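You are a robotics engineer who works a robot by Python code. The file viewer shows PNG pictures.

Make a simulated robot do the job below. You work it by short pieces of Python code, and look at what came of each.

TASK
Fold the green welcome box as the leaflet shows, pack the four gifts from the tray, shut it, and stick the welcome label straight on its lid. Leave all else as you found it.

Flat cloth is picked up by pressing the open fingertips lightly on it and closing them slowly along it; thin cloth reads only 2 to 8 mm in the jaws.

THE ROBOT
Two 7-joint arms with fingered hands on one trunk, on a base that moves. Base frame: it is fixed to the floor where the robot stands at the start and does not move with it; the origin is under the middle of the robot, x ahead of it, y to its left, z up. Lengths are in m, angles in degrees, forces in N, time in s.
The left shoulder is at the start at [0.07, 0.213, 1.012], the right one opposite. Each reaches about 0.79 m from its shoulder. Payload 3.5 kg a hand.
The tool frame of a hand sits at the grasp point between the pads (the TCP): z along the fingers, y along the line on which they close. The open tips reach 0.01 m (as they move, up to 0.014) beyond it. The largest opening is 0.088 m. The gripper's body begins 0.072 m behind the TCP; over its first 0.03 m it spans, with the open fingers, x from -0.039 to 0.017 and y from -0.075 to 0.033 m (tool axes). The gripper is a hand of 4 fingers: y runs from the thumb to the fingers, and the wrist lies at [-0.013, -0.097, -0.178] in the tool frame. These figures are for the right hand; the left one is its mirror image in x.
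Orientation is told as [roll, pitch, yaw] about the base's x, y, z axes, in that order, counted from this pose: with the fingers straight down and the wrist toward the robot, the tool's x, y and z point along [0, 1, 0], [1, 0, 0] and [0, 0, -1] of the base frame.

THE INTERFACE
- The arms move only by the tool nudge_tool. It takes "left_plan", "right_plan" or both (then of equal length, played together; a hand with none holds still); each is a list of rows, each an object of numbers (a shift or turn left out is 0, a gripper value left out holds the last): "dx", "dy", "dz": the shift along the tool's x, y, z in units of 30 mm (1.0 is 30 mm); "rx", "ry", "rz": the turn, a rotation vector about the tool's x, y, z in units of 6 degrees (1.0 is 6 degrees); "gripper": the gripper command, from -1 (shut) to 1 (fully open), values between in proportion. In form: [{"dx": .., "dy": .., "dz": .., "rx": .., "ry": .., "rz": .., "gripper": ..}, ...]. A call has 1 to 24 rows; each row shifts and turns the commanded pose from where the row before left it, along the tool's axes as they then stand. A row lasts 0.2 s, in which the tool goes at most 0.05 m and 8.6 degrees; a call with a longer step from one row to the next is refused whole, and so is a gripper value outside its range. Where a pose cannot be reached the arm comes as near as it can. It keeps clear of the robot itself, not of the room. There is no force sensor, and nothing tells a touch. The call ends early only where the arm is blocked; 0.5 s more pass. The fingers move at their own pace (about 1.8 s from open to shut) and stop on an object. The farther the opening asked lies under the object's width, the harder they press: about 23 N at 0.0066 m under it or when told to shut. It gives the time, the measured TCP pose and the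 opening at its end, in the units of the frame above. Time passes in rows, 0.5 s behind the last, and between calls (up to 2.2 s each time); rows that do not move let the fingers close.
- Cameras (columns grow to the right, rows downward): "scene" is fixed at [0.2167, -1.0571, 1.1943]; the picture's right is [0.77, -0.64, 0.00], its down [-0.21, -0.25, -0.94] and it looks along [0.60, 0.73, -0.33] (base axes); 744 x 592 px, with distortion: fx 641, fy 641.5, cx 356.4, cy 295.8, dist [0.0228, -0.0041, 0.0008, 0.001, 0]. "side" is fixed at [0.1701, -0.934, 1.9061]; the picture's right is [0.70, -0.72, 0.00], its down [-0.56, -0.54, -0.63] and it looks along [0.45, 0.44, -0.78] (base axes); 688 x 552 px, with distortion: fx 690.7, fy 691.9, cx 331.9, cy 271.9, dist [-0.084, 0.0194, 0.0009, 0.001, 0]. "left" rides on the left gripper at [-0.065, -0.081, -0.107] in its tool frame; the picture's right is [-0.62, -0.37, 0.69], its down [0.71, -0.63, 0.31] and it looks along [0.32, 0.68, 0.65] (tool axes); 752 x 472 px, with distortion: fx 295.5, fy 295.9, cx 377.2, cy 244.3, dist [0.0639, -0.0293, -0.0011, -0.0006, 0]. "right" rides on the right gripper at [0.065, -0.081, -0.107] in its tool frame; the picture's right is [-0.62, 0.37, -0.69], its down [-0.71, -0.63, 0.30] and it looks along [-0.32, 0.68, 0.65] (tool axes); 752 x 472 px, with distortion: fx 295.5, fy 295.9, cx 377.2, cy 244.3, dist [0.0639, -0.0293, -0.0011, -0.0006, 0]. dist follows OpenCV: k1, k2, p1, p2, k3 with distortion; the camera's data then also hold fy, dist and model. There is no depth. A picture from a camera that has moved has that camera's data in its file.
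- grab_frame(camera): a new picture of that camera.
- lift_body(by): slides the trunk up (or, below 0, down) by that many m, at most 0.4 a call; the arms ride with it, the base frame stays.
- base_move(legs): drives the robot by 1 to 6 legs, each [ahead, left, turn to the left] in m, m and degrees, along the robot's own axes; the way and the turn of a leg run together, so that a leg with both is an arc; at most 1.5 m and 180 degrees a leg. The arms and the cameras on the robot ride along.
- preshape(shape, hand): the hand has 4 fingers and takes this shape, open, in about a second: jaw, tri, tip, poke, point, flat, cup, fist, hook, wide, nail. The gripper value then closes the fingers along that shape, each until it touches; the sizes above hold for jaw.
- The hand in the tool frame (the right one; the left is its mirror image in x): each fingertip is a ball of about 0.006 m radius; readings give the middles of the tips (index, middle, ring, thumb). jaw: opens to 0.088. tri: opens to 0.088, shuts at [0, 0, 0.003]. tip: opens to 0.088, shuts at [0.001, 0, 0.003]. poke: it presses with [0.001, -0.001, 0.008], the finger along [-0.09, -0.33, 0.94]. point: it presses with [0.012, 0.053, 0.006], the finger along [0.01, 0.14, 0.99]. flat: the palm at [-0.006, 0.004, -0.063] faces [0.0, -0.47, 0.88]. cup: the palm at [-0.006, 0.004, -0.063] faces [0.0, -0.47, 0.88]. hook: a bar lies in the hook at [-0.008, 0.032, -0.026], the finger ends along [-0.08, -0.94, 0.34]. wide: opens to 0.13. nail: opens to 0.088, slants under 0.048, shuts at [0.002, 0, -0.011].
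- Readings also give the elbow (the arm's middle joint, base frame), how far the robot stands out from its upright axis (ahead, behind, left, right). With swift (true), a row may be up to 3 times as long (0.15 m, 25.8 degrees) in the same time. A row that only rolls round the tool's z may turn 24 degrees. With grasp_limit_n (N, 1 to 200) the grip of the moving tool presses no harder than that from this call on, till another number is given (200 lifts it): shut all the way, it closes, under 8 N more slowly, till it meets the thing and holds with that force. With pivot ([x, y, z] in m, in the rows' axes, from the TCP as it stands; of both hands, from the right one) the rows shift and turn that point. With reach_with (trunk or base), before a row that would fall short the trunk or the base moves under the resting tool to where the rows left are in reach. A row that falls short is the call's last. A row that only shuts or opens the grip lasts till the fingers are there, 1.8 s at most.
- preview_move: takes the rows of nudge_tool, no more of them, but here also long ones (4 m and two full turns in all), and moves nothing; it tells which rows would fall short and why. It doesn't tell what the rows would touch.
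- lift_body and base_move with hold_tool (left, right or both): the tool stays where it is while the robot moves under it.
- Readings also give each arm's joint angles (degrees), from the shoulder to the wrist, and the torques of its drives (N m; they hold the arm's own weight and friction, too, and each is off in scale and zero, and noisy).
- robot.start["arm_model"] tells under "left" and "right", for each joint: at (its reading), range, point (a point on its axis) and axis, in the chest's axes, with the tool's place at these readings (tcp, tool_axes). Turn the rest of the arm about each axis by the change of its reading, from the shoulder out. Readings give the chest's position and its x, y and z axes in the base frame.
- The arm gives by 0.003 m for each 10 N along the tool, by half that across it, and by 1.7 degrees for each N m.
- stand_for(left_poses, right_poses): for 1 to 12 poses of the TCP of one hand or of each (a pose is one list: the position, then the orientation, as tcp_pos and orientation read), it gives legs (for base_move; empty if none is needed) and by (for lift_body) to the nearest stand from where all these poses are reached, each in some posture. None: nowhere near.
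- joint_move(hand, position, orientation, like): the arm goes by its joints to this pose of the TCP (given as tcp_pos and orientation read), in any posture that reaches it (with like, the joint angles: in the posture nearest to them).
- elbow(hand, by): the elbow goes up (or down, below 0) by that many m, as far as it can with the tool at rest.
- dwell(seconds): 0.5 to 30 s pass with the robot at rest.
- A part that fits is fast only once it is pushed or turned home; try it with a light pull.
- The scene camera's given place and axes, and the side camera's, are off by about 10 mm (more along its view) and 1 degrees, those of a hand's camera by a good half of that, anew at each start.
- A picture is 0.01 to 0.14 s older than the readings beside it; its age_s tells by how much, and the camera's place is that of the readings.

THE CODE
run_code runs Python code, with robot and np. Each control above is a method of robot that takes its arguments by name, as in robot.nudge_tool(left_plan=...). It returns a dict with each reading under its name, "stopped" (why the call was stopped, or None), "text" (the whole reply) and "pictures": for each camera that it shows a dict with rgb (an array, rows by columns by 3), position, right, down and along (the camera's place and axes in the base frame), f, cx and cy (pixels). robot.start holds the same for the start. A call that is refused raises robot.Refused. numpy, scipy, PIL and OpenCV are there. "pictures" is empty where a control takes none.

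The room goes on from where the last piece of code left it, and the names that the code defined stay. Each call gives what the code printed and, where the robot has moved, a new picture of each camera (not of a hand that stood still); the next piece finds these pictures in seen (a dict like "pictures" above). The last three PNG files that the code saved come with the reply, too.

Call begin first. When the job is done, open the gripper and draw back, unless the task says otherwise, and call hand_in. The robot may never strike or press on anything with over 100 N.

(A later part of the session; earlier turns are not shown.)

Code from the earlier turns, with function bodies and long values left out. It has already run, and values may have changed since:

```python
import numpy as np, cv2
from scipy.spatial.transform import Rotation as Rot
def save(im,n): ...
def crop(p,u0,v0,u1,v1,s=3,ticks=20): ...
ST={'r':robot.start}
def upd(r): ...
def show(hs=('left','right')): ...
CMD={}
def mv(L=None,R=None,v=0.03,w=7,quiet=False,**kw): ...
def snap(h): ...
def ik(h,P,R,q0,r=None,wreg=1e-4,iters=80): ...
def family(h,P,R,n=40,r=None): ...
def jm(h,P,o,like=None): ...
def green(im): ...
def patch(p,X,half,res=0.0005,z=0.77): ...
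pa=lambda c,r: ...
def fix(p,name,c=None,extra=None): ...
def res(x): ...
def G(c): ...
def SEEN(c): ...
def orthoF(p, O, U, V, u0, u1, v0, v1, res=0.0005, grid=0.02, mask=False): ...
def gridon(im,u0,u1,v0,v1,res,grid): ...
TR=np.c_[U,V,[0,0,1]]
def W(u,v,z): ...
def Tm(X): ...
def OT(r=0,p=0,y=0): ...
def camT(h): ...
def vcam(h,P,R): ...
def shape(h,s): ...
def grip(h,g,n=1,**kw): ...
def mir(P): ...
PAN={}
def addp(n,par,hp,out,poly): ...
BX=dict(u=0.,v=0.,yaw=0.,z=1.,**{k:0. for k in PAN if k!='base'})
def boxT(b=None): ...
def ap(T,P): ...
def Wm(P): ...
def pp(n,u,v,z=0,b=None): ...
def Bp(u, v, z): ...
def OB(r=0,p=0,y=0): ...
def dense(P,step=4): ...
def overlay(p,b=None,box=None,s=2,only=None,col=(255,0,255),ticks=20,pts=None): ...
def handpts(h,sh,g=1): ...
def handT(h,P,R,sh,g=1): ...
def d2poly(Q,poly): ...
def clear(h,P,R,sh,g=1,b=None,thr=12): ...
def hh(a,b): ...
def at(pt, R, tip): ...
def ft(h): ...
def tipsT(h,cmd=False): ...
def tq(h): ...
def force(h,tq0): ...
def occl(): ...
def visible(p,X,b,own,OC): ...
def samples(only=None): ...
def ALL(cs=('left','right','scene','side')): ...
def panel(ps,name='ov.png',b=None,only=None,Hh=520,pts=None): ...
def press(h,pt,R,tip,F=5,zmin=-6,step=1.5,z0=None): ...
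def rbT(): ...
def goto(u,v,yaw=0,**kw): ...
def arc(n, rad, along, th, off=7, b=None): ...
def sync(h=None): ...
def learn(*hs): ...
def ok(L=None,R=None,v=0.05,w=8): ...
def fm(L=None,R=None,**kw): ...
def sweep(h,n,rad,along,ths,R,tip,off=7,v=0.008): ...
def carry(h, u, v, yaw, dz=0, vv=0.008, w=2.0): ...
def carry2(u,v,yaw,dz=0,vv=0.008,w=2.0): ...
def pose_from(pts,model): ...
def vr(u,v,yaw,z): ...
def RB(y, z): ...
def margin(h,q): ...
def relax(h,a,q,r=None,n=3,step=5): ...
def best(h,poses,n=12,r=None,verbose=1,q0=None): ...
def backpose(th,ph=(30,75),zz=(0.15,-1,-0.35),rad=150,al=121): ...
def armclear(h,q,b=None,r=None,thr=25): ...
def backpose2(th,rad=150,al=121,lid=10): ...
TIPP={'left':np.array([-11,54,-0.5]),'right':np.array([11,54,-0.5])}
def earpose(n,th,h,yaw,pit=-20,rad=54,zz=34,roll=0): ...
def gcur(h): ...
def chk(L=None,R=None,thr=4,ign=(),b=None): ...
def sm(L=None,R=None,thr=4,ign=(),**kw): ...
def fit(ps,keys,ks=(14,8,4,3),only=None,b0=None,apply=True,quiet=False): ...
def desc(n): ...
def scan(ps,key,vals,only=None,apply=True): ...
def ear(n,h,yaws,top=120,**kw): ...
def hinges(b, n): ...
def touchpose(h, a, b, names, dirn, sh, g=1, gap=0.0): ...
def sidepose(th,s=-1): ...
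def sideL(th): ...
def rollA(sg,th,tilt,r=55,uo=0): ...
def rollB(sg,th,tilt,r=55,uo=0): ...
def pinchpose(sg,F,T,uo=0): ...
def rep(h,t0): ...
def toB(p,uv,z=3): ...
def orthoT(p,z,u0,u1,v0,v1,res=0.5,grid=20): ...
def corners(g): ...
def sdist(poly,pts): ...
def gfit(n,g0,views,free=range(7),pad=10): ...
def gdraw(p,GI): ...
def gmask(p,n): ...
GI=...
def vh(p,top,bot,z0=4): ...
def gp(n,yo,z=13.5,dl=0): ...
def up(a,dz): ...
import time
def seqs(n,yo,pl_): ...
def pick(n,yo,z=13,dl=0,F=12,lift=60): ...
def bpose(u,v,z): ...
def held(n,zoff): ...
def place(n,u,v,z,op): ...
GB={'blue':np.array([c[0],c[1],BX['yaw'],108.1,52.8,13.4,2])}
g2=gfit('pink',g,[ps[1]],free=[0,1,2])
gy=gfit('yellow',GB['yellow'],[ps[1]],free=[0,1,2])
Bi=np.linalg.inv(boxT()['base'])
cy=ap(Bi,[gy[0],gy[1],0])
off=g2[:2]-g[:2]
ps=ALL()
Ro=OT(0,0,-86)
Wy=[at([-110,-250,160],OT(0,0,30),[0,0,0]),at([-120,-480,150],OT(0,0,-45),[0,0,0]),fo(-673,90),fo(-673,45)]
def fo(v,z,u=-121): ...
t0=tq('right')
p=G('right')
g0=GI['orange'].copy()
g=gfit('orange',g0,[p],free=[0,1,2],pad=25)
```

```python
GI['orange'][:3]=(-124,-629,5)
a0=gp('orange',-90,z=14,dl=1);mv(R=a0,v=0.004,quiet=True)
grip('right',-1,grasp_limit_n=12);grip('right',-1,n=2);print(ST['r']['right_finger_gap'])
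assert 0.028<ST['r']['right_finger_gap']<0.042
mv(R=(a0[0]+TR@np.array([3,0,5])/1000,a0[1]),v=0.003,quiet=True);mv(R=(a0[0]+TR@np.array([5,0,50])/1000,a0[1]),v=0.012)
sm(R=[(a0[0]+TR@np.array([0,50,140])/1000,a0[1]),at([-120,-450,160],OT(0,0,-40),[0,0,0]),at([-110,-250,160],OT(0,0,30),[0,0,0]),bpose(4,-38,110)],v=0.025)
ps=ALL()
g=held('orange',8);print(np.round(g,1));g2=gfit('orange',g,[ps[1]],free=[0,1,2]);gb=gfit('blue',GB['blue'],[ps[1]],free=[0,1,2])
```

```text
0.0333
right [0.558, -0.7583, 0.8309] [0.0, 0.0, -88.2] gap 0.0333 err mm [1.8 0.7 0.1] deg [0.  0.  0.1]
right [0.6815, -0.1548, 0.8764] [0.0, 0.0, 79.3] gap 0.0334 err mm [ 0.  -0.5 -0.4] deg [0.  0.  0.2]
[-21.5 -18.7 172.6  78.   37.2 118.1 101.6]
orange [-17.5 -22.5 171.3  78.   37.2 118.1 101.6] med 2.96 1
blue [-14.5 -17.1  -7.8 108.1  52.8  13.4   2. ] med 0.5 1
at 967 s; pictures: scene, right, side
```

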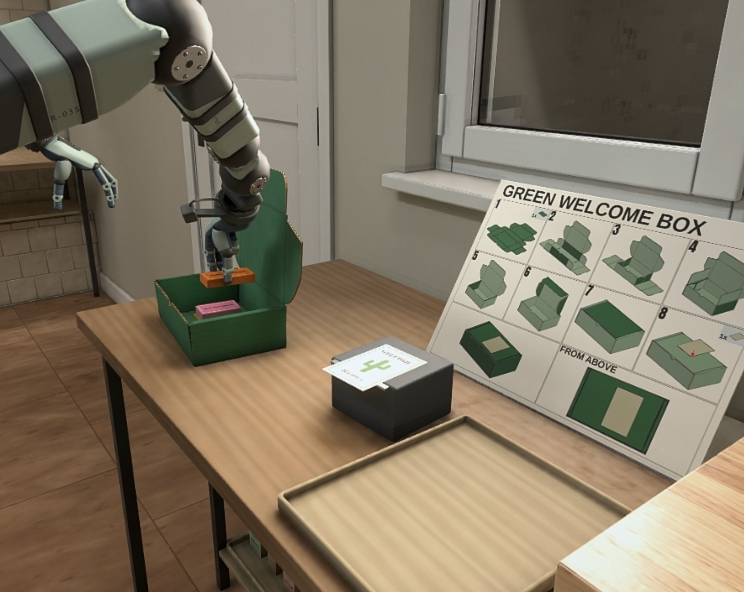

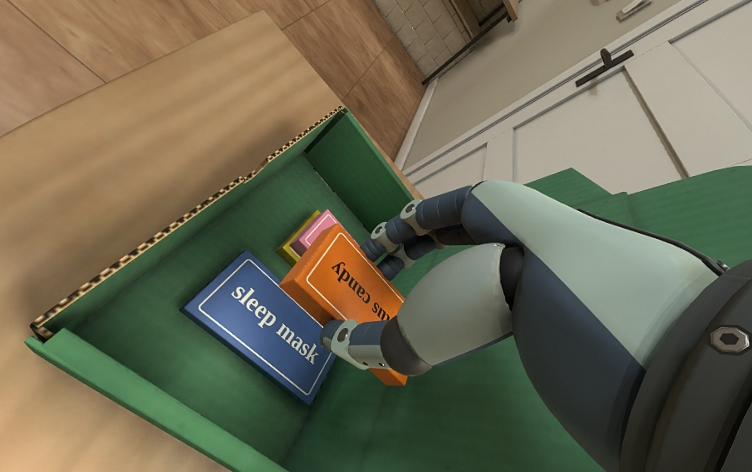

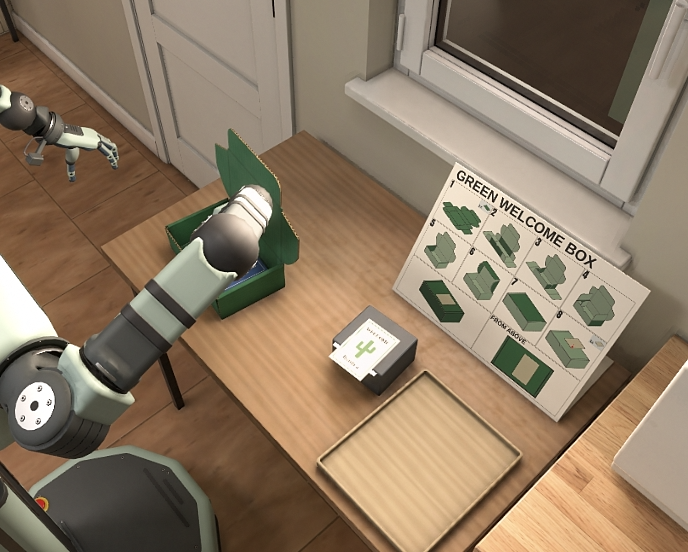

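```python
cb=ap(np.linalg.inv(boxT()['base']),[gb[0],gb[1],0]);print(cb)
place('orange',cb[0]+1,cb[1]+1,13.4+8,43)
ps=ALL();fit(ps[2:],['u','v','yaw'],apply=False);fit(ps[:1],['u','v','yaw'],apply=False)
for k in ['lid','WL','WR','tuck','B','F']: print(k,PAN[k]['hp'],PAN[k]['poly'][:,:2].tolist())
save(crop(seen['scene'],420,170,744,490,s=4),'a.png')
```

```text
[ 10.8149 -36.0296  -1.    ]
3 [ 0.6  1.7 -2.3] [25.6 26.1 26.6]
1 [-0.1  0.4 -0.4] [23.8 24.3 24.1]
-0.5 [0.4 2.2 2.4] [22.8 23.3 23.1]
gap 0.0434
fit {'u': '-17.3±0.2', 'v': '20.6±0.2', 'yaw': '-7.4±0.1'} rms 0.86
fit {'u': '-20.5±0.2', 'v': '19.0±0.2', 'yaw': '-7.5±0.1'} rms 0.59
lid [143.   0.   0.] [[143.0, -105.0], [288.5, -105.0], [288.5, 105.0], [143.0, 105.0]]
WL [  0. 105.   0.] [[146.0, 105.0], [147.5, 114.0], [155.0, 127.0], [170.0, 141.0], [207.0, 163.5], [261.5, 163.5], [281.0, 105.0]]
WR [   0. -105.    0.] [[146.0, -105.0], [147.5, -114.0], [155.0, -127.0], [170.0, -141.0], [207.0, -163.5], [261.5, -163.5], [281.0, -105.0]]
tuck [288.5   0.    0. ] [[288.5, -100.0], [333.0, -100.0], [346.0, -94.5], [351.5, -82.0], [351.5, 82.0], [346.0, 94.5], [333.0, 100.0], [288.5, 100.0]]
B [74.5  0.   0. ] [[74.5, -112.5], [143.0, -112.5], [143.0, 112.5], [74.5, 112.5]]
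F [-74.5   0.    0. ] [[-74.5, -112.5], [-143.0, -112.5], [-143.0, -11.0], [-135.0, -8.0], [-132.5, 0.0], [-135.0, 8.0], [-143.0, 11.0], [-143.0, 112.5], [-74.5, 112.5]]
at 977 s; pictures: scene, right, side, a.png
```

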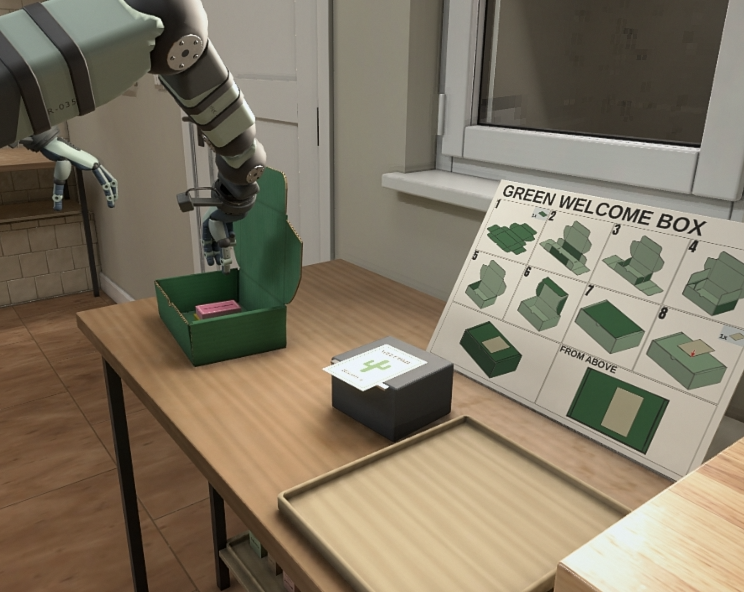

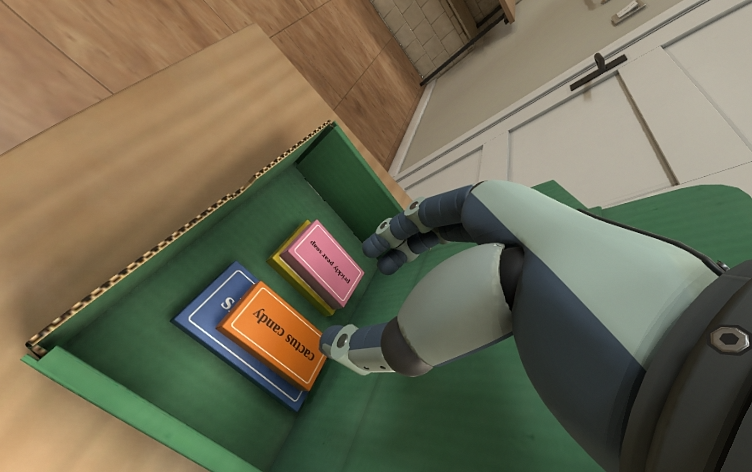

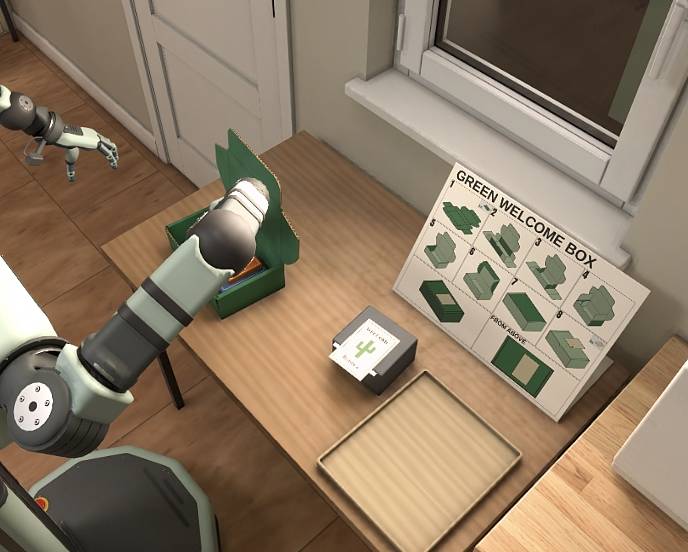

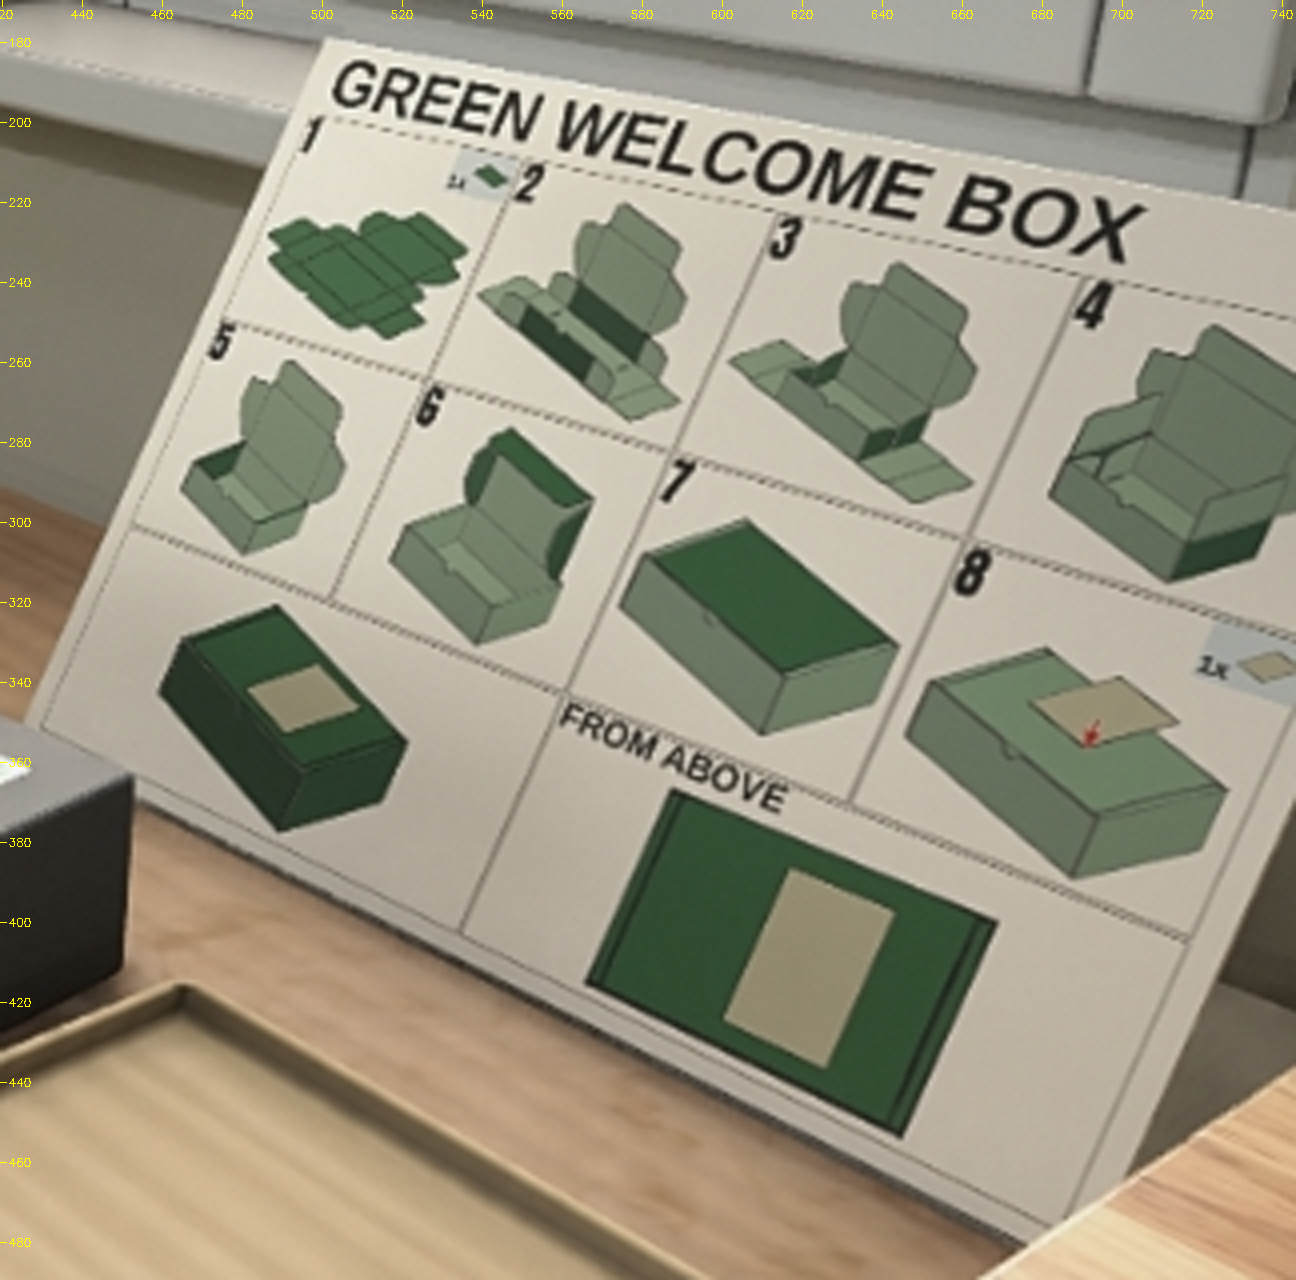

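```python
BX.update(u=-20.5,v=19.3,yaw=-7.55)
print(TIPP,{k:round(BX[k],1) for k in('B','lid','F')})
def wingpose(sg,th,r=45,s=92,tilt=45,yw=90,b=None):
    n='WL' if sg>0 else 'WR';h='left' if sg>0 else 'right';bb=dict(b or BX);bb[n]=th
    return at(pp(n,143+s,sg*(105+r),-7,bb),OB(0,-tilt,-sg*yw),TIPP[h])
def tuckpose(v,th,pitch,r=42,lid=None,yw=0):
    bb=dict(BX);bb['tuck']=th
    if lid is not None: bb['lid']=lid
    return at(pp('tuck',288.5+r,v,0,bb),OB(0,pitch,yw),[0,0,3])
for D,zc in ((480,1.18),(520,1.18),(520,1.10),(560,1.12)):
    c=Bp(-D,0,0);r_=vr(c[0],c[1],BX['yaw'],zc);print(D,zc)
    best('right',[up(tuckpose(20,0,-5,25),60),tuckpose(20,0,-5,25)],r=r_,n=6)
    best('left',[wingpose(1,t) for t in(-20,0,30,60,90,115)],r=r_,n=6)
    best('left',[tuckpose(0,t,p) for t,p in((0,-5),(30,-28),(60,-52),(85,-70),(105,-80))],r=r_,n=6)
```

```text
{'left': array([-11. ,  54. ,  -0.5]), 'right': array([11. , 54. , -0.5])} {'B': 87.8, 'lid': -1.1, 'F': 88.5}
480 1.18
  right 15 [122.   3.  71.  86.  69.   9.  -6.] [119.   0.  61.  89.  61.  12.  -1.] 551
  left none
  left none
520 1.18
  right 13 [115.   1.  75.  72.  71.  12. -19.] [114.  -1.  63.  77.  60.  11. -11.] 528
  left none
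  left none
520 1.1
  right 15 [128.  -2.  69.  66.  69.  -5. -20.] [125.  -2.  62.  74.  61.  -1. -12.] 497
  left none
  left none
560 1.12
  right 16 [121.  -7.  67.  51.  66.  -5. -29.] [114.  -4.  69.  58.  65.   5. -26.] 469
  left none
  left none
at 977 s; pictures: none, as the robot has not moved
```

```python
print([j['range'] for j in robot.start['arm_model']['left']['joints']] if 'joints' in robot.start['arm_model']['left'] else robot.start['arm_model']['left'])
c=Bp(-500,0,0);r_=vr(c[0],c[1],BX['yaw'],1.15)
for nm,a in [('w0',wingpose(1,0)),('w115',wingpose(1,115)),('w0 t30',wingpose(1,0,tilt=30,yw=75)),('t0',tuckpose(0,0,-5)),('t60',tuckpose(0,60,-52)),('t105',tuckpose(0,105,-80))]:
    fam=family('left',*a,n=8,r=r_);print(nm,[(round(x[0]),np.round(x[1]).astype(int).tolist()) for x in fam[:3]])
```

```text
{'at': [148.79, -0.95, 50.29, 73.81, 56.43, -31.46, -13.45], 'range': [[-66.0, 170.0], [-23.0, 147.0], [-147.0, 147.0], [2.0, 144.0], [-84.0, 84.0], [-115.0, 115.0], [-172.0, 172.0]], 'point': [[0.0675, 0.1465, 0.0002], [0.0675, 0.214, 0.0001], [0.1132, 0.2126, 0.0759], [0.2355, 0.1871, 0.243], [0.3924, 0.0282, 0.2501], [0.4589, 0.0369, 0.2232], [0.4922, 0.0368, 0.1794]], 'axis': [[0.0, -1.0, 0.0011], [-0.8565, 0.0006, 0.5161], [-0.516, 0.0157, -0.8564], [0.6644, 0.6384, -0.3886], [0.3448, 0.1995, 0.9172], [0.1852, -0.9724, 0.1418], [-0.6049, 0.0009, 0.7963]], 'slides': [False, False, False, False, False, False, False], 'tcp': [0.5565, 0.0241, 0.0457], 'tool_axes': [[0.0, 1.0, -0.0012], [1.0, 0.0, 0.0039], [0.0039, -0.0012, -1.0]]}
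w0 []
w115 [(46, [72, 41, 79, 59, -2, -69, -112]), (45, [70, 41, 88, 58, 17, -69, -127]), (43, [70, 40, 90, 58, 20, -69, -129])]
w0 t30 [(54, [82, 48, 78, 65, 17, -53, -118]), (38, [75, 47, 96, 60, 39, -50, -134]), (14, [91, 32, 17, 46, -70, -39, -53])]
t0 [(3, [54, -5, 144, 92, -13, 104, -156]), (1, [57, -3, 135, 90, -36, 106, -171]), (1, [104, 8, 93, 79, 83, 27, -21])]
t60 [(16, [90, 18, 74, 116, 28, 99, -47])]
t105 [(0, [33, 8, 95, 90, -84, 6, -172]), (0, [33, 8, 95, 90, -84, 6, -172]), (0, [33, 8, 95, 90, -84, 6, -172])]
at 977 s; pictures: none, as the robot has not moved
```

```python
t_=time.time()
for D,dv,zc in ((560,0,1.05),(620,0,1.05),(620,0,0.95),(660,0,1.0),(580,100,1.0),(620,100,1.08)):
    c=Bp(-D,dv,0);r_=vr(c[0],c[1],BX['yaw'],zc);print(D,dv,zc)
    for yw in(0,):
        S=[tuckpose(-30,t,p,yw=yw) for t,p in((0,-8),(30,-28),(60,-48),(85,-65),(105,-78))]
        best('right',S,r=r_,n=10);best('right',S[::-1],r=r_,n=10)
    if time.time()-t_>100: break
```

```text
560 0 1.05
  right none
  right 4 [111.   5.  43. 106.  23. 106. -21.] [126.   4.  67.  64.  64.  -2. -28.] 289
620 0 1.05
  right 6 [120. -11.  49.  32.  55. -22. -35.] [103.  -3.  49.  81.  77.  97.  28.] 336
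  right 5 [108.  -1.  43.  88.  49.  96.   5.] [122. -11.  44.  36.  51. -24. -29.] 359
620 0 0.95
  right 5 [127. -18.  -1.  24.   3. -58.  15.] [121.  -5.  45.  89.  76.  82.  31.] 323
  right 3 [122.   4.  48.  95.  44.  86.  -3.] [127. -18.  -1.  24.   3. -58.  15.] 329
660 0 1.0
  right none
  right none
580 100 1.0
  right 10 [147. -13.  -8.  71. -12. -30.  17.] [115.  19.  49. 109.  71. 103.  21.] 342
  right none
620 100 1.08
  right 10 [ 94.  11. 134.  42.  74.  48. -83.] [107. -10. -12.  88. -73. 102. -61.] 333
  right 12 [  47.   29.  108.   91.  -62.   19. -151.] [103.  13. 108.  44.  72.  27. -69.] 137
at 977 s; pictures: none, as the robot has not moved
```

```python
def Rzy(z,y):  # box-relative tool axes -> world matrix
    z=np.array(z,float);z/=np.linalg.norm(z);y=np.array(y,float);y-=z*(y@z);y/=np.linalg.norm(y)
    return TR@Rot.from_euler('z',BX['yaw'],degrees=True).as_matrix()@np.c_[np.cross(y,z),y,z]
def suppose(sg,s=112,v=0,lid=None,d=7,el=-8):
    h='left' if sg>0 else 'right';bb=dict(BX)
    if lid is not None: bb['lid']=lid
    e=np.radians(el);return at(pp('lid',143+s,v,d,bb),Rzy([np.cos(e),0,np.sin(e)],[0,-sg,0]),TIPP[h])
def tuckpush(h,th,pitch,v=0,r=52,lid=None,yw=0):
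    bb=dict(BX);bb['tuck']=th
    if lid is not None: bb['lid']=lid
    return at(pp('tuck',288.5+r,v,-7,bb),OB(0,pitch,yw),TIPP[h])
for D,zc in ((490,1.15),(520,1.12),(520,1.18)):
    c=Bp(-D,0,0);r_=vr(c[0],c[1],BX['yaw'],zc);print(D,zc)
    best('right',[up(tuckpose(60,0,-5,25),50),tuckpose(60,0,-5,25)],r=r_,n=10)
    best('left',[wingpose(1,t,tilt=32,yw=75) for t in(-20,0,30,60,90,115)],r=r_,n=10)
    best('left',[suppose(1,d=80),suppose(1)],r=r_,n=10)
    best('right',[tuckpush('right',t,p,yw=15) for t,p in((-15,-10),(0,-10),(45,-15),(105,-25))],r=r_,n=10)
```

```text
490 1.15
  right 14 [122.  -6.  71.  74.  70.   4. -10.] [119.  -6.  66.  77.  65.   8.  -5.] 519
  left 32 [  72.   44.  102.   56.   45.  -50. -140.] [  66.   56.  102.   89.   28.  -34. -124.] 314
  left none
  right 14 [122.  20.  66. 107.  54.  19. -19.] [114.  14.  61. 130.  68.  57.  11.] 493
520 1.12
  right 13 [122.  -9.  72.  59.  71.   0. -21.] [117.  -7.  71.  64.  68.   6. -17.] 480
  left 26 [  80.   36.   97.   40.   50.  -57. -143.] [  71.   52.  102.   82.   33.  -37. -123.] 294
  left none
  right 19 [121.  20.  70.  98.  56.  14. -26.] [111.  23.  71. 125.  64.  52.  -7.] 449
520 1.18
  right 13 [113.  -7.  75.  64.  71.  11. -19.] [108.  -6.  73.  66.  67.  16. -17.] 500
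  left 22 [  76.   36.   76.   43.    8.  -63. -115.] [  64.   48.  104.   75.   32.  -38. -130.] 328
  left none
  right 22 [120.  17.  59. 100.  45.  19. -23.] [101.  24.  66. 122.  50.  62. -20.] 460
at 977 s; pictures: none, as the robot has not moved
```

```python
t_=time.time()
for D,dv,zc in ((560,0,1.12),(600,0,1.1),(600,0,1.02),(560,-80,1.1),(600,-80,1.1),(560,-150,1.1)):
    c=Bp(-D,dv,0);r_=vr(c[0],c[1],BX['yaw'],zc);print(D,dv,zc)
    best('left',[suppose(1,el=-12),suppose(1,d=60,el=-12)],r=r_,n=12)
    best('right',[tuckpush('right',t,p,yw=15) for t,p in((-15,-10),(0,-10),(45,-15),(105,-25))],r=r_,n=6)
    if time.time()-t_>100: break
```

```text
560 0 1.12
  left 24 [ 118.    9.   10.   99.  -47.   37. -140.] [ 121.    4.    3.  112.  -60.   46. -148.] 469
  right 28 [122.  15.  64.  87.  49.   8. -31.] [107.  26.  72. 116.  52.  50. -25.] 430
600 0 1.1
  left 31 [ 116.   13.   19.   90.  -37.   28. -137.] [ 123.   10.   11.  105.  -46.   38. -141.] 441
  right 35 [119.  12.  66.  72.  49.   3. -39.] [107.  26.  73. 108.  46.  43. -34.] 413
600 0 1.02
  left 35 [ 128.   16.   22.   94.  -28.   23. -131.] [ 134.   19.   21.  109.  -29.   30. -136.] 412
  right 24 [122.   9.  75.  60.  60.  -3. -48.] [127.  22.  64. 107.  47.  28. -22.] 411
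560 -80 1.1
  left 17 [ 120.   27.   13.  102.  -46.   23. -151.] [ 126.   17.   -4.  114.  -65.   32. -155.] 447
  right 25 [118.   2.  73.  73.  57.   8. -31.] [119.   4.  64. 106.  55.  41.  -5.] 470
600 -80 1.1
  left 26 [ 117.   24.   14.   91.  -44.   20. -143.] [ 124.   16.   -0.  104.  -58.   30. -146.] 436
  right 22 [108.  -1.  86.  54.  61.  13. -50.] [110.   9.  70.  97.  51.  41. -22.] 430
560 -150 1.1
  left 16 [ 122.   36.    8.   99.  -49.   13. -153.] [ 127.   27.  -10.  111.  -68.   21. -156.] 440
  right 12 [105. -11.  97.  49.  69.  24. -50.] [107.  -4.  78.  92.  65.  44. -12.] 416
at 977 s; pictures: none, as the robot has not moved
```

```python
sm(R=[at(Bp(-40,-60,170),OB(0,0,70),[0,0,2]),at([-140,-200,250],OT(0,0,15),[0,0,2])])
c=Bp(-500,0,0);goto(c[0],c[1],BX['yaw'])
upd(robot.lift_body(by=1.15-ST['r']['chest position'][2]));sync()
shape('right','jaw');grip('right',-0.1);shape('left','point')
a=tuckpose(60,0,-5,25)
sm(R=[at(Bp(0,0,320),OB(0,-5,0),[0,0,3]),up(a,70)])
show();print(ft('left'))
ps=ALL();fit(ps[:2],['u','v','yaw','lid','tuck']);panel(ps)
```

```text
right [0.5574, -0.3303, 1.0127] [-0.1, 0.3, 11.9] gap 0.0425 err mm [ 1.6 -0.7 -2.1] deg [-0.2  0.3  0.2]
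base [-499.9621   79.2181   -7.9166] None
right [0.7812, -0.0724, 1.0745] [0.1, -4.9, -10.7] gap 0.0389 err mm [-2.6  2.4 -1. ] deg [0.1 0.1 0.1]
left [0.6644, 0.2471, 0.9854] [0.0, -0.1, -26.5] gap 0.0 point q [141.6, 95.6, 62.2, 130.7, 76.2, 1.7, -68.1] elb [0.3869, 0.459, 1.1397]
right [0.7812, -0.0724, 1.0745] [0.1, -4.9, -10.7] gap 0.0389 jaw q [141.1, -13.6, 46.9, 81.0, 45.7, -15.0, 7.2] elb [0.4474, -0.1959, 1.357]
t 989.7 stopped None base [0.2124, -0.0301, -11.2] chest [0.2161, -0.0233, 1.15]
[[-11.4  53.4  -0.2]
 [  8.1  -6.7 -48.4]
 [ 20.9  -7.8 -53.3]
 [-16.   26.6 -23.1]]
fit {'u': '-19.6±0.2', 'v': '20.1±0.1', 'yaw': '-7.8±0.1', 'lid': '-2.2±0.2', 'tuck': '1.3±0.5'} rms 0.64
at 990 s; pictures: scene, right, left, side, ov.png
```

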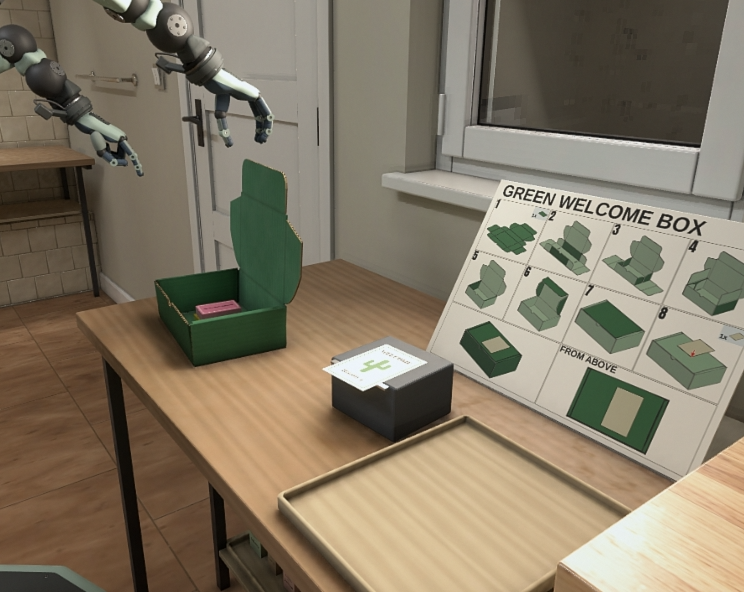

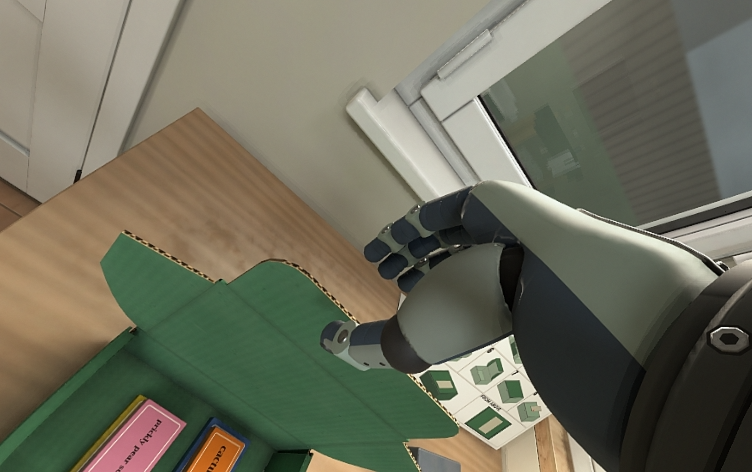

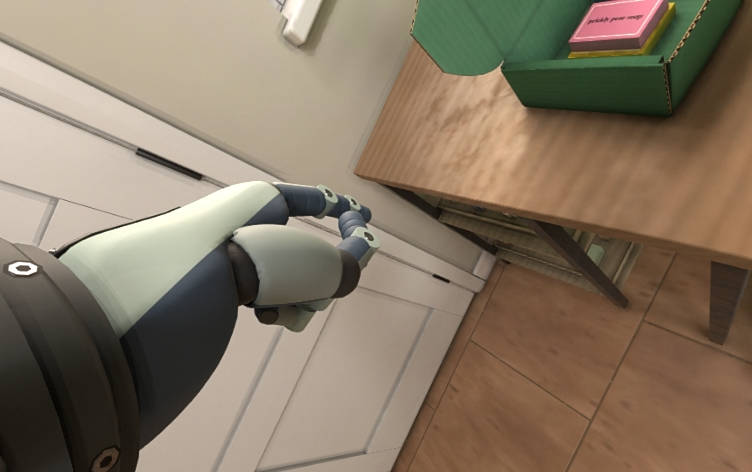

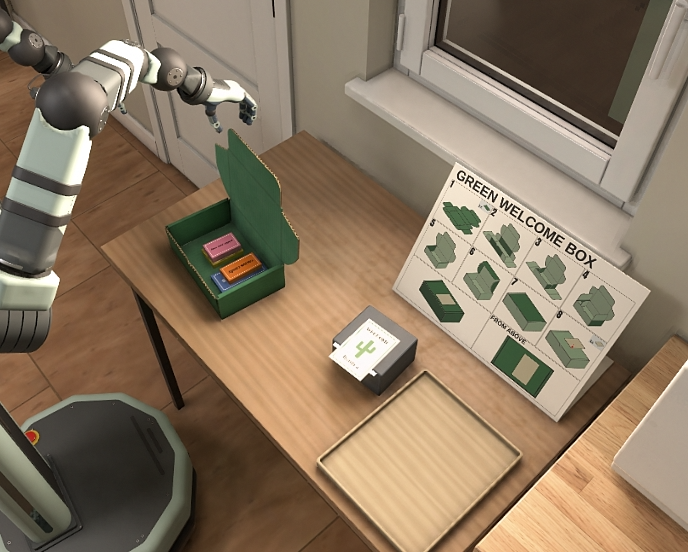

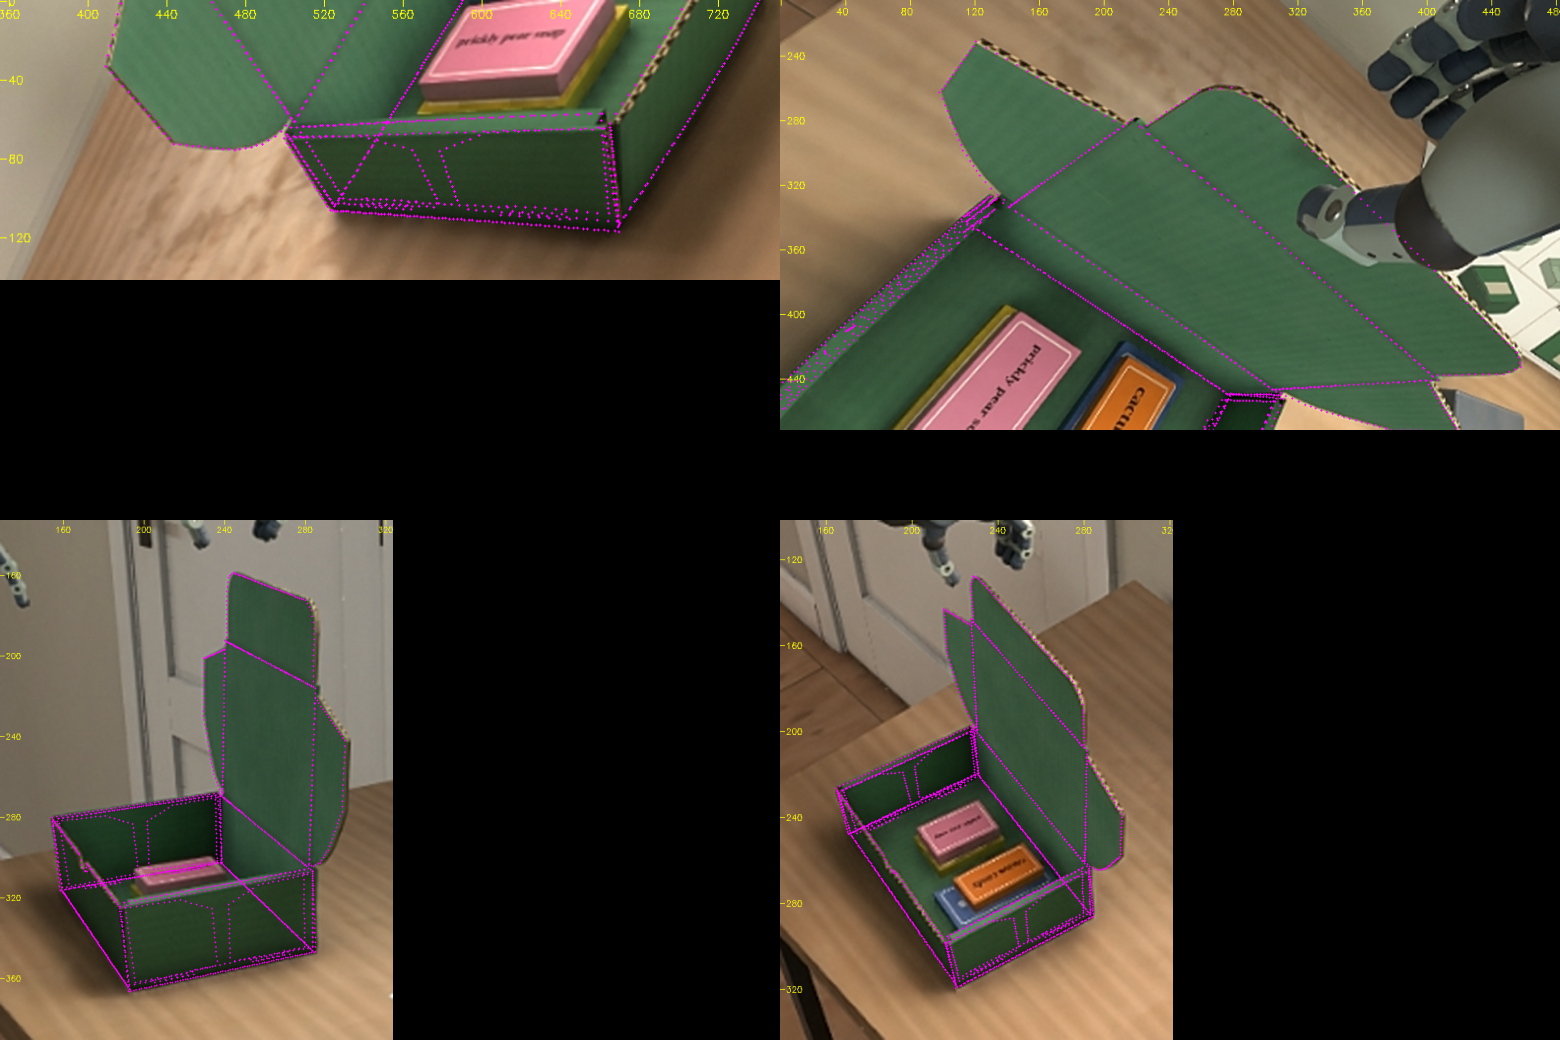

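```python
shape('right','tri');grip('right',-0.2)
a=tuckpose(60,0,1,25);a=(a[0],a[1])
sm(R=[up(a,45),a],v=0.015)
grip('right',-1,grasp_limit_n=15);grip('right',-1,n=2);print(ST['r']['right_finger_gap'])
w0=wingpose(1,-22,tilt=32,yw=75)
WL0=[at(Bp(20,280,200),OB(0,-15,-45),TIPP['left']),at(Bp(115,205,175),OB(0,-32,-75),TIPP['left']),w0]
print(ok(L=WL0+[wingpose(1,t,tilt=32,yw=75) for t in(0,30,60,90,112)]))
sm(L=WL0)
show()
ps=ALL();fit(ps[:2],['u','v','yaw','lid','tuck']);panel(ps)
for t in(0,30,60,90,112):
    b=dict(BX);b['WL']=t;w=wingpose(1,t,tilt=32,yw=75);print(t,clear('left',*w,'point',1,b=b),hh((*w,'point',1),(*CMD['right'],'tri',-1)))
```

```text
Traceback (most recent call last):
  File "code119", line 3, in <module>
    sm(R=[up(a,45),a],v=0.015)
    ~~^^^^^^^^^^^^^^^^^^^^^^^^
  File "code51", line 17, in sm
    if bad: raise RuntimeError(f'would touch; nothing moved {bad}')
            ^^^^^^^^^^^^^^^^^^^^^^^^^^^^^^^^^^^^^^^^^^^^^^^^^^^^^^^
RuntimeError: would touch; nothing moved {('right', 'tuck'): (-8.2, 'ring', 6, 7)}
at 993 s; pictures: scene, right, side
```

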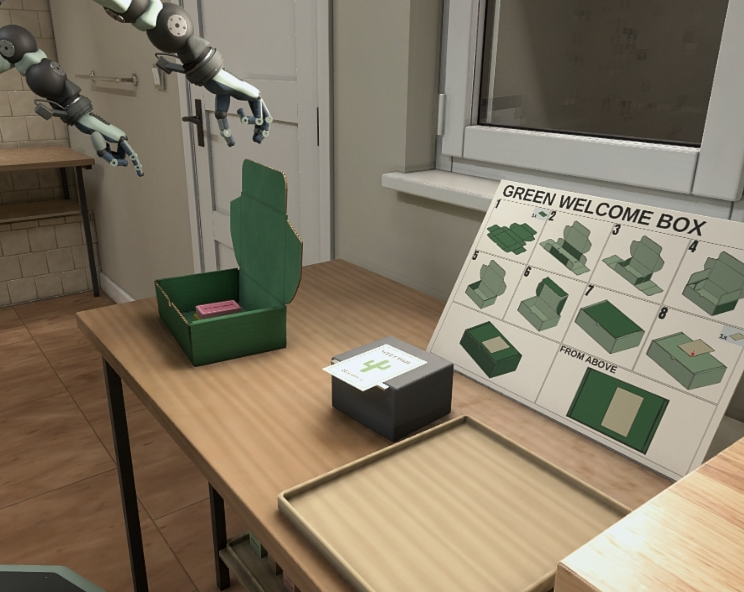

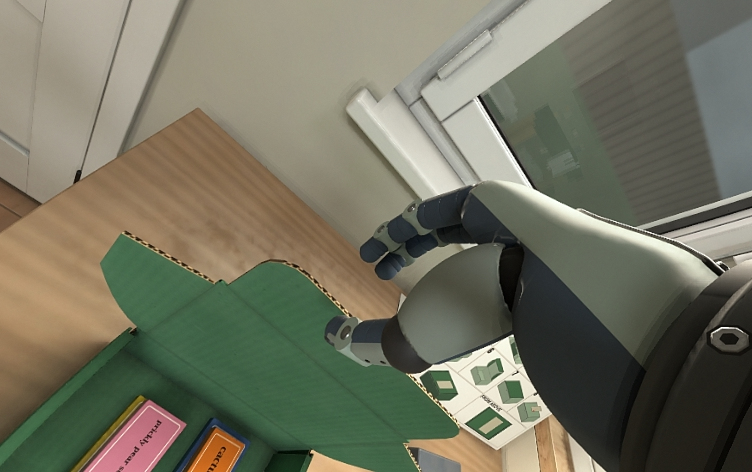

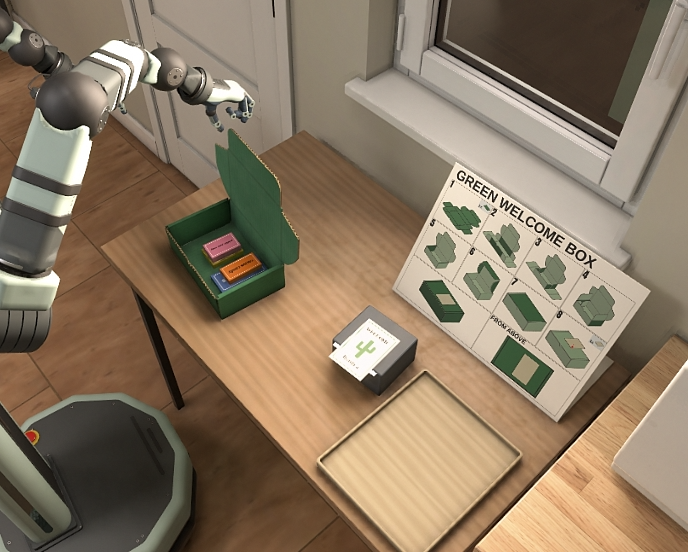

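```python
a=tuckpose(60,0,1,42)
sm(R=[up(a,35),a],v=0.015,thr=2)
grip('right',-1,grasp_limit_n=15);grip('right',-1,n=2);print(ST['r']['right_finger_gap'])
w0=wingpose(1,-22,tilt=32,yw=75)
WL0=[at(Bp(20,280,200),OB(0,-15,-45),TIPP['left']),at(Bp(115,205,175),OB(0,-32,-75),TIPP['left']),w0]
print(ok(L=WL0+[wingpose(1,t,tilt=32,yw=75) for t in(0,30,60,90,112)]))
sm(L=WL0)
show()
ps=ALL();fit(ps[:2],['u','v','yaw','lid','tuck']);panel(ps)
for t in(0,30,60,90,112):
    b=dict(BX);b['WL']=t;w=wingpose(1,t,tilt=32,yw=75);print(t,clear('left',*w,'point',1,b=b),hh((*w,'point',1),(*CMD['right'],'tri',-1)))
```

```text
right [0.7899, -0.0754, 1.0232] [-0.2, 0.8, -11.0] gap 0.0359 err mm [-0.  0.  1.] deg [-0.2 -0.2  0.1]
0.0001
True
left [0.831, 0.0495, 0.8928] [0.2, -32.2, -86.0] gap 0.0 err mm [ 1.5 -0.8 -0.3] deg [-0.2 -0.2  0.2]
left [0.831, 0.0495, 0.8928] [0.2, -32.2, -86.0] gap 0.0 point q [87.2, 45.8, 58.0, 63.6, -13.8, -53.5, -97.3] elb [0.5792, 0.3189, 1.1254]
right [0.7901, -0.0754, 1.0219] [-0.2, 0.9, -11.1] gap 0.0001 tri q [133.8, -15.3, 43.9, 76.2, 43.9, -17.2, 5.8] elb [0.4717, -0.1942, 1.3304]
t 1000.8 stopped None base [0.2124, -0.0301, -11.2] chest [0.218, -0.0243, 1.1499]
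fit {'u': '-21.5±0.2', 'v': '19.5±0.2', 'yaw': '-8.2±0.1', 'lid': '-1.3±0.2', 'tuck': '-0.7±0.7'} rms 0.81
0 {'WL': (-4.1, 'index')} (111.2, 'index', 'index')
30 {'WL': (-0.0, 'index')} (112.5, 'index', 'index')
60 {'WL': (-0.2, 'index')} (107.5, 'index', 'thumb')
90 {'WL': (-0.3, 'index')} (97.1, 'index', 'thumb')
112 {'WL': (-0.3, 'index')} (86.4, 'index', 'thumb')
at 1001 s; pictures: scene, right, left, side, ov.png
```

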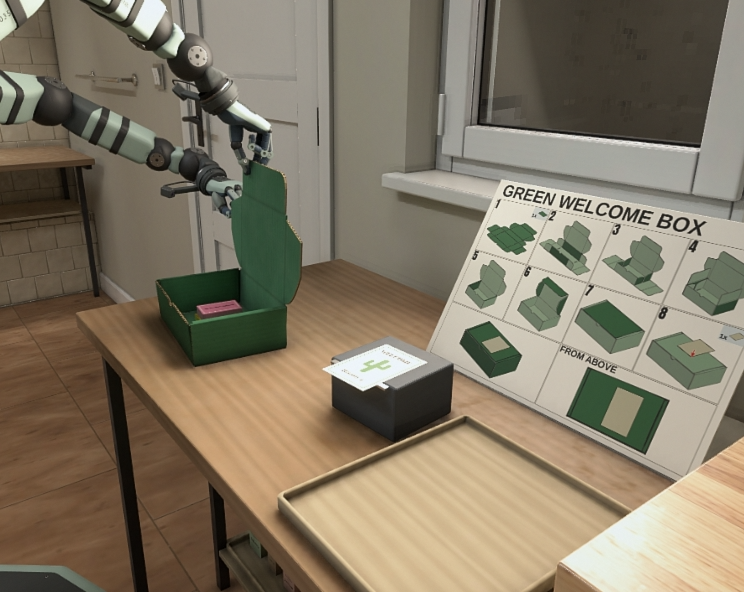

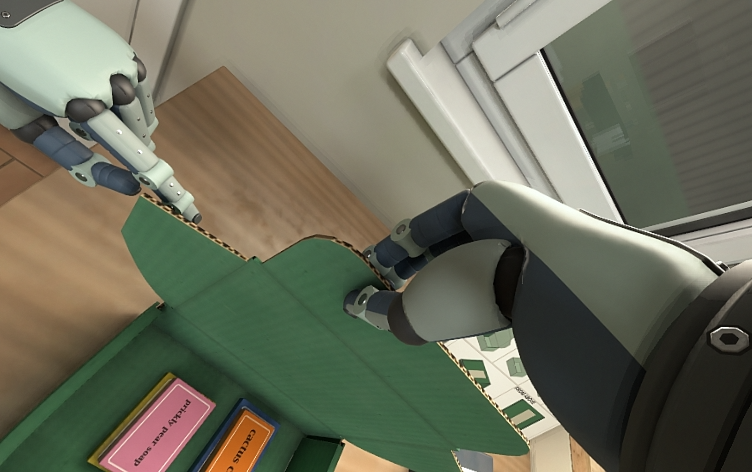

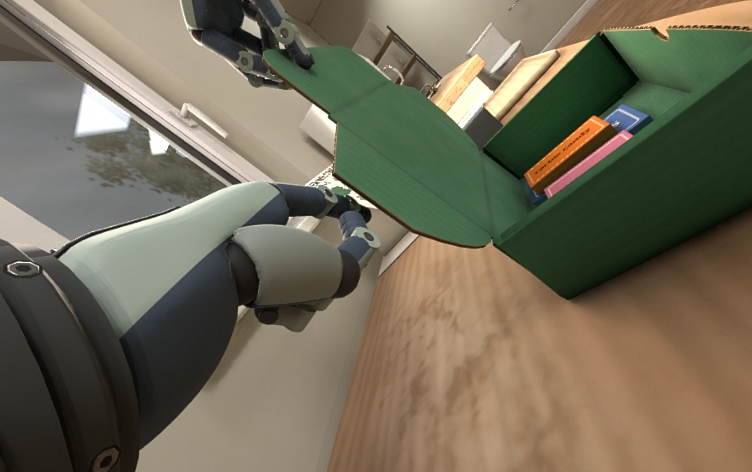

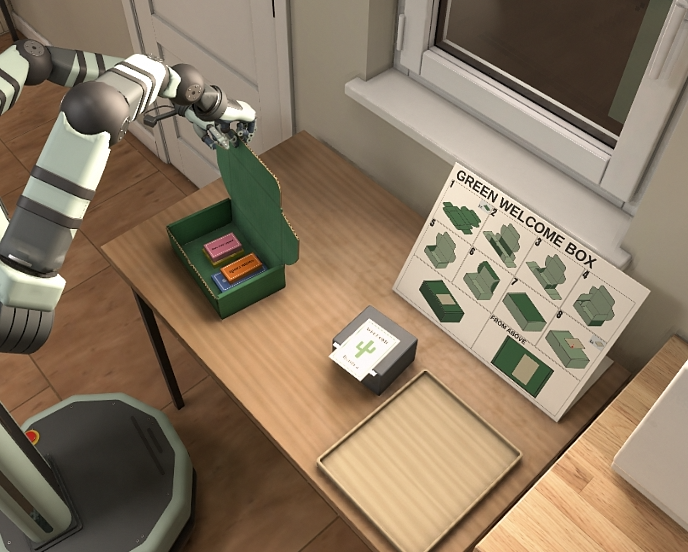

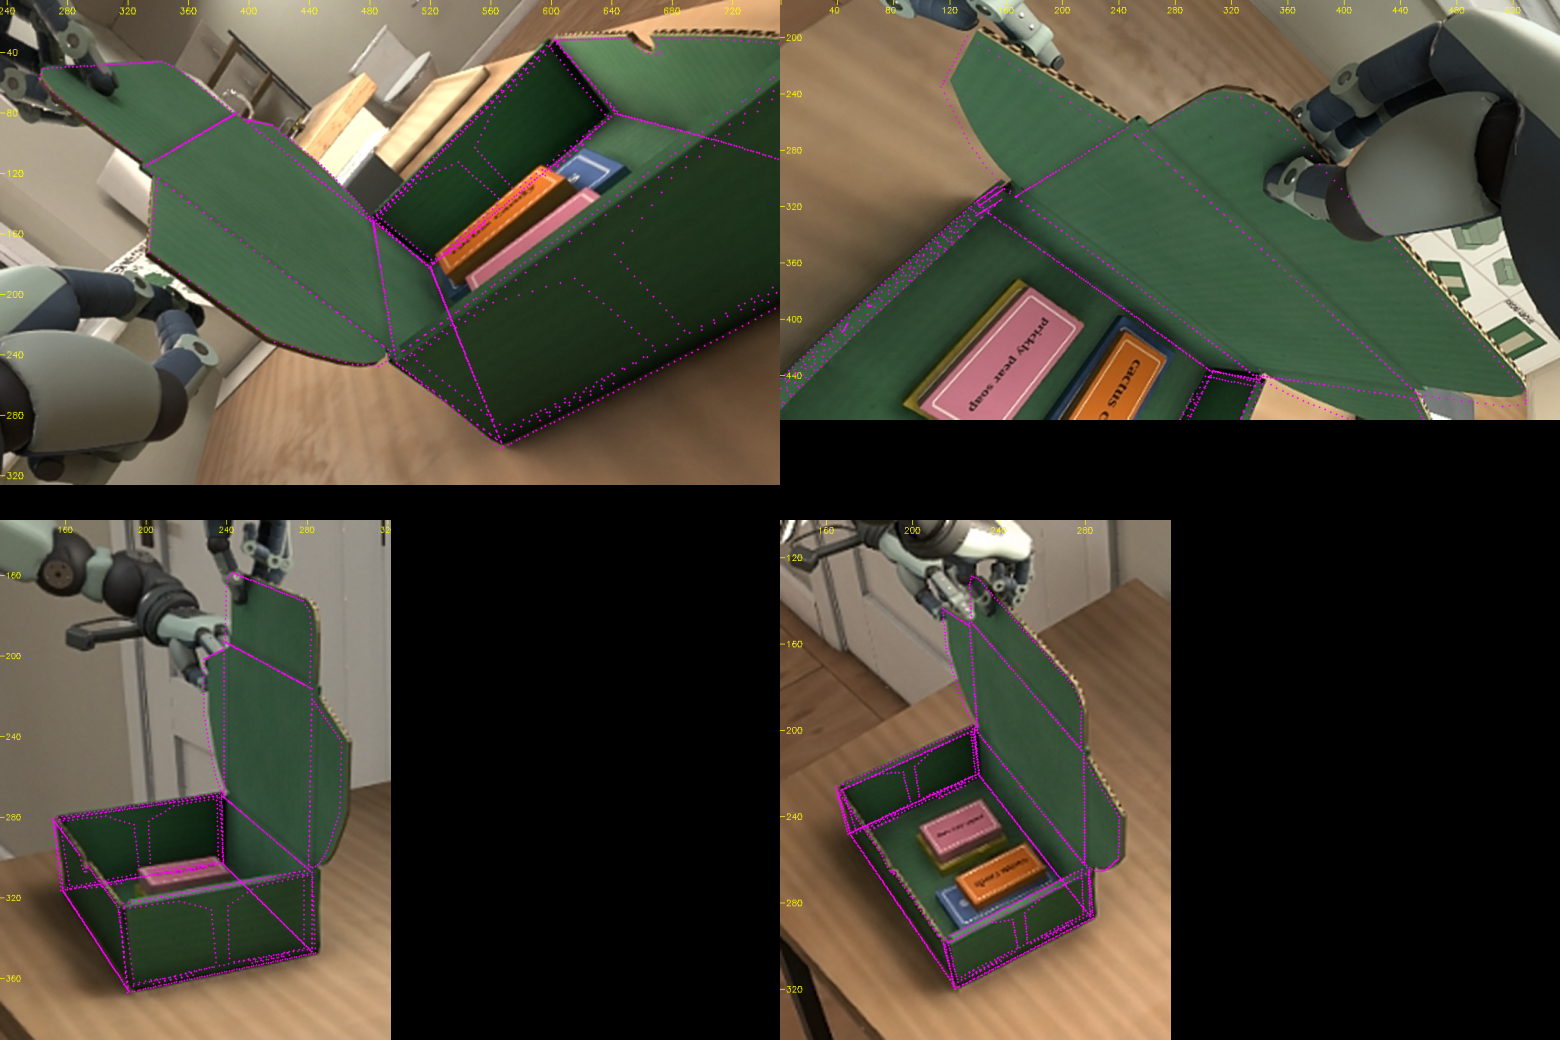

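```python
t0L=tq('left')
mv(L=[wingpose(1,t,tilt=32,yw=75) for t in(-10,0,10,20,30,40,50)],v=0.006,quiet=True);print(force('left',t0L))
ps=ALL();b0=dict(BX);BX['WL']=45;scan(ps,'WL',np.arange(0,90,1.),apply=True);fit(ps[:2],['u','v','yaw','lid','tuck','WL']);panel(ps)
```

```text
[0.8094 3.4913 0.9738]
scan WL 52.0 {'left': (81.0, 9.5), 'right': (87.0, 9.6), 'scene': (53.0, 7.8), 'side': (59.0, 6.7)}
fit {'u': '-28.7±0.4', 'v': '4.2±0.3', 'yaw': '-1.8±0.2', 'lid': '-3.4±0.3', 'tuck': '4.1±0.9', 'WL': '27.1±0.7'} rms 0.48
at 1005 s; pictures: scene, left, side, ov.png
```

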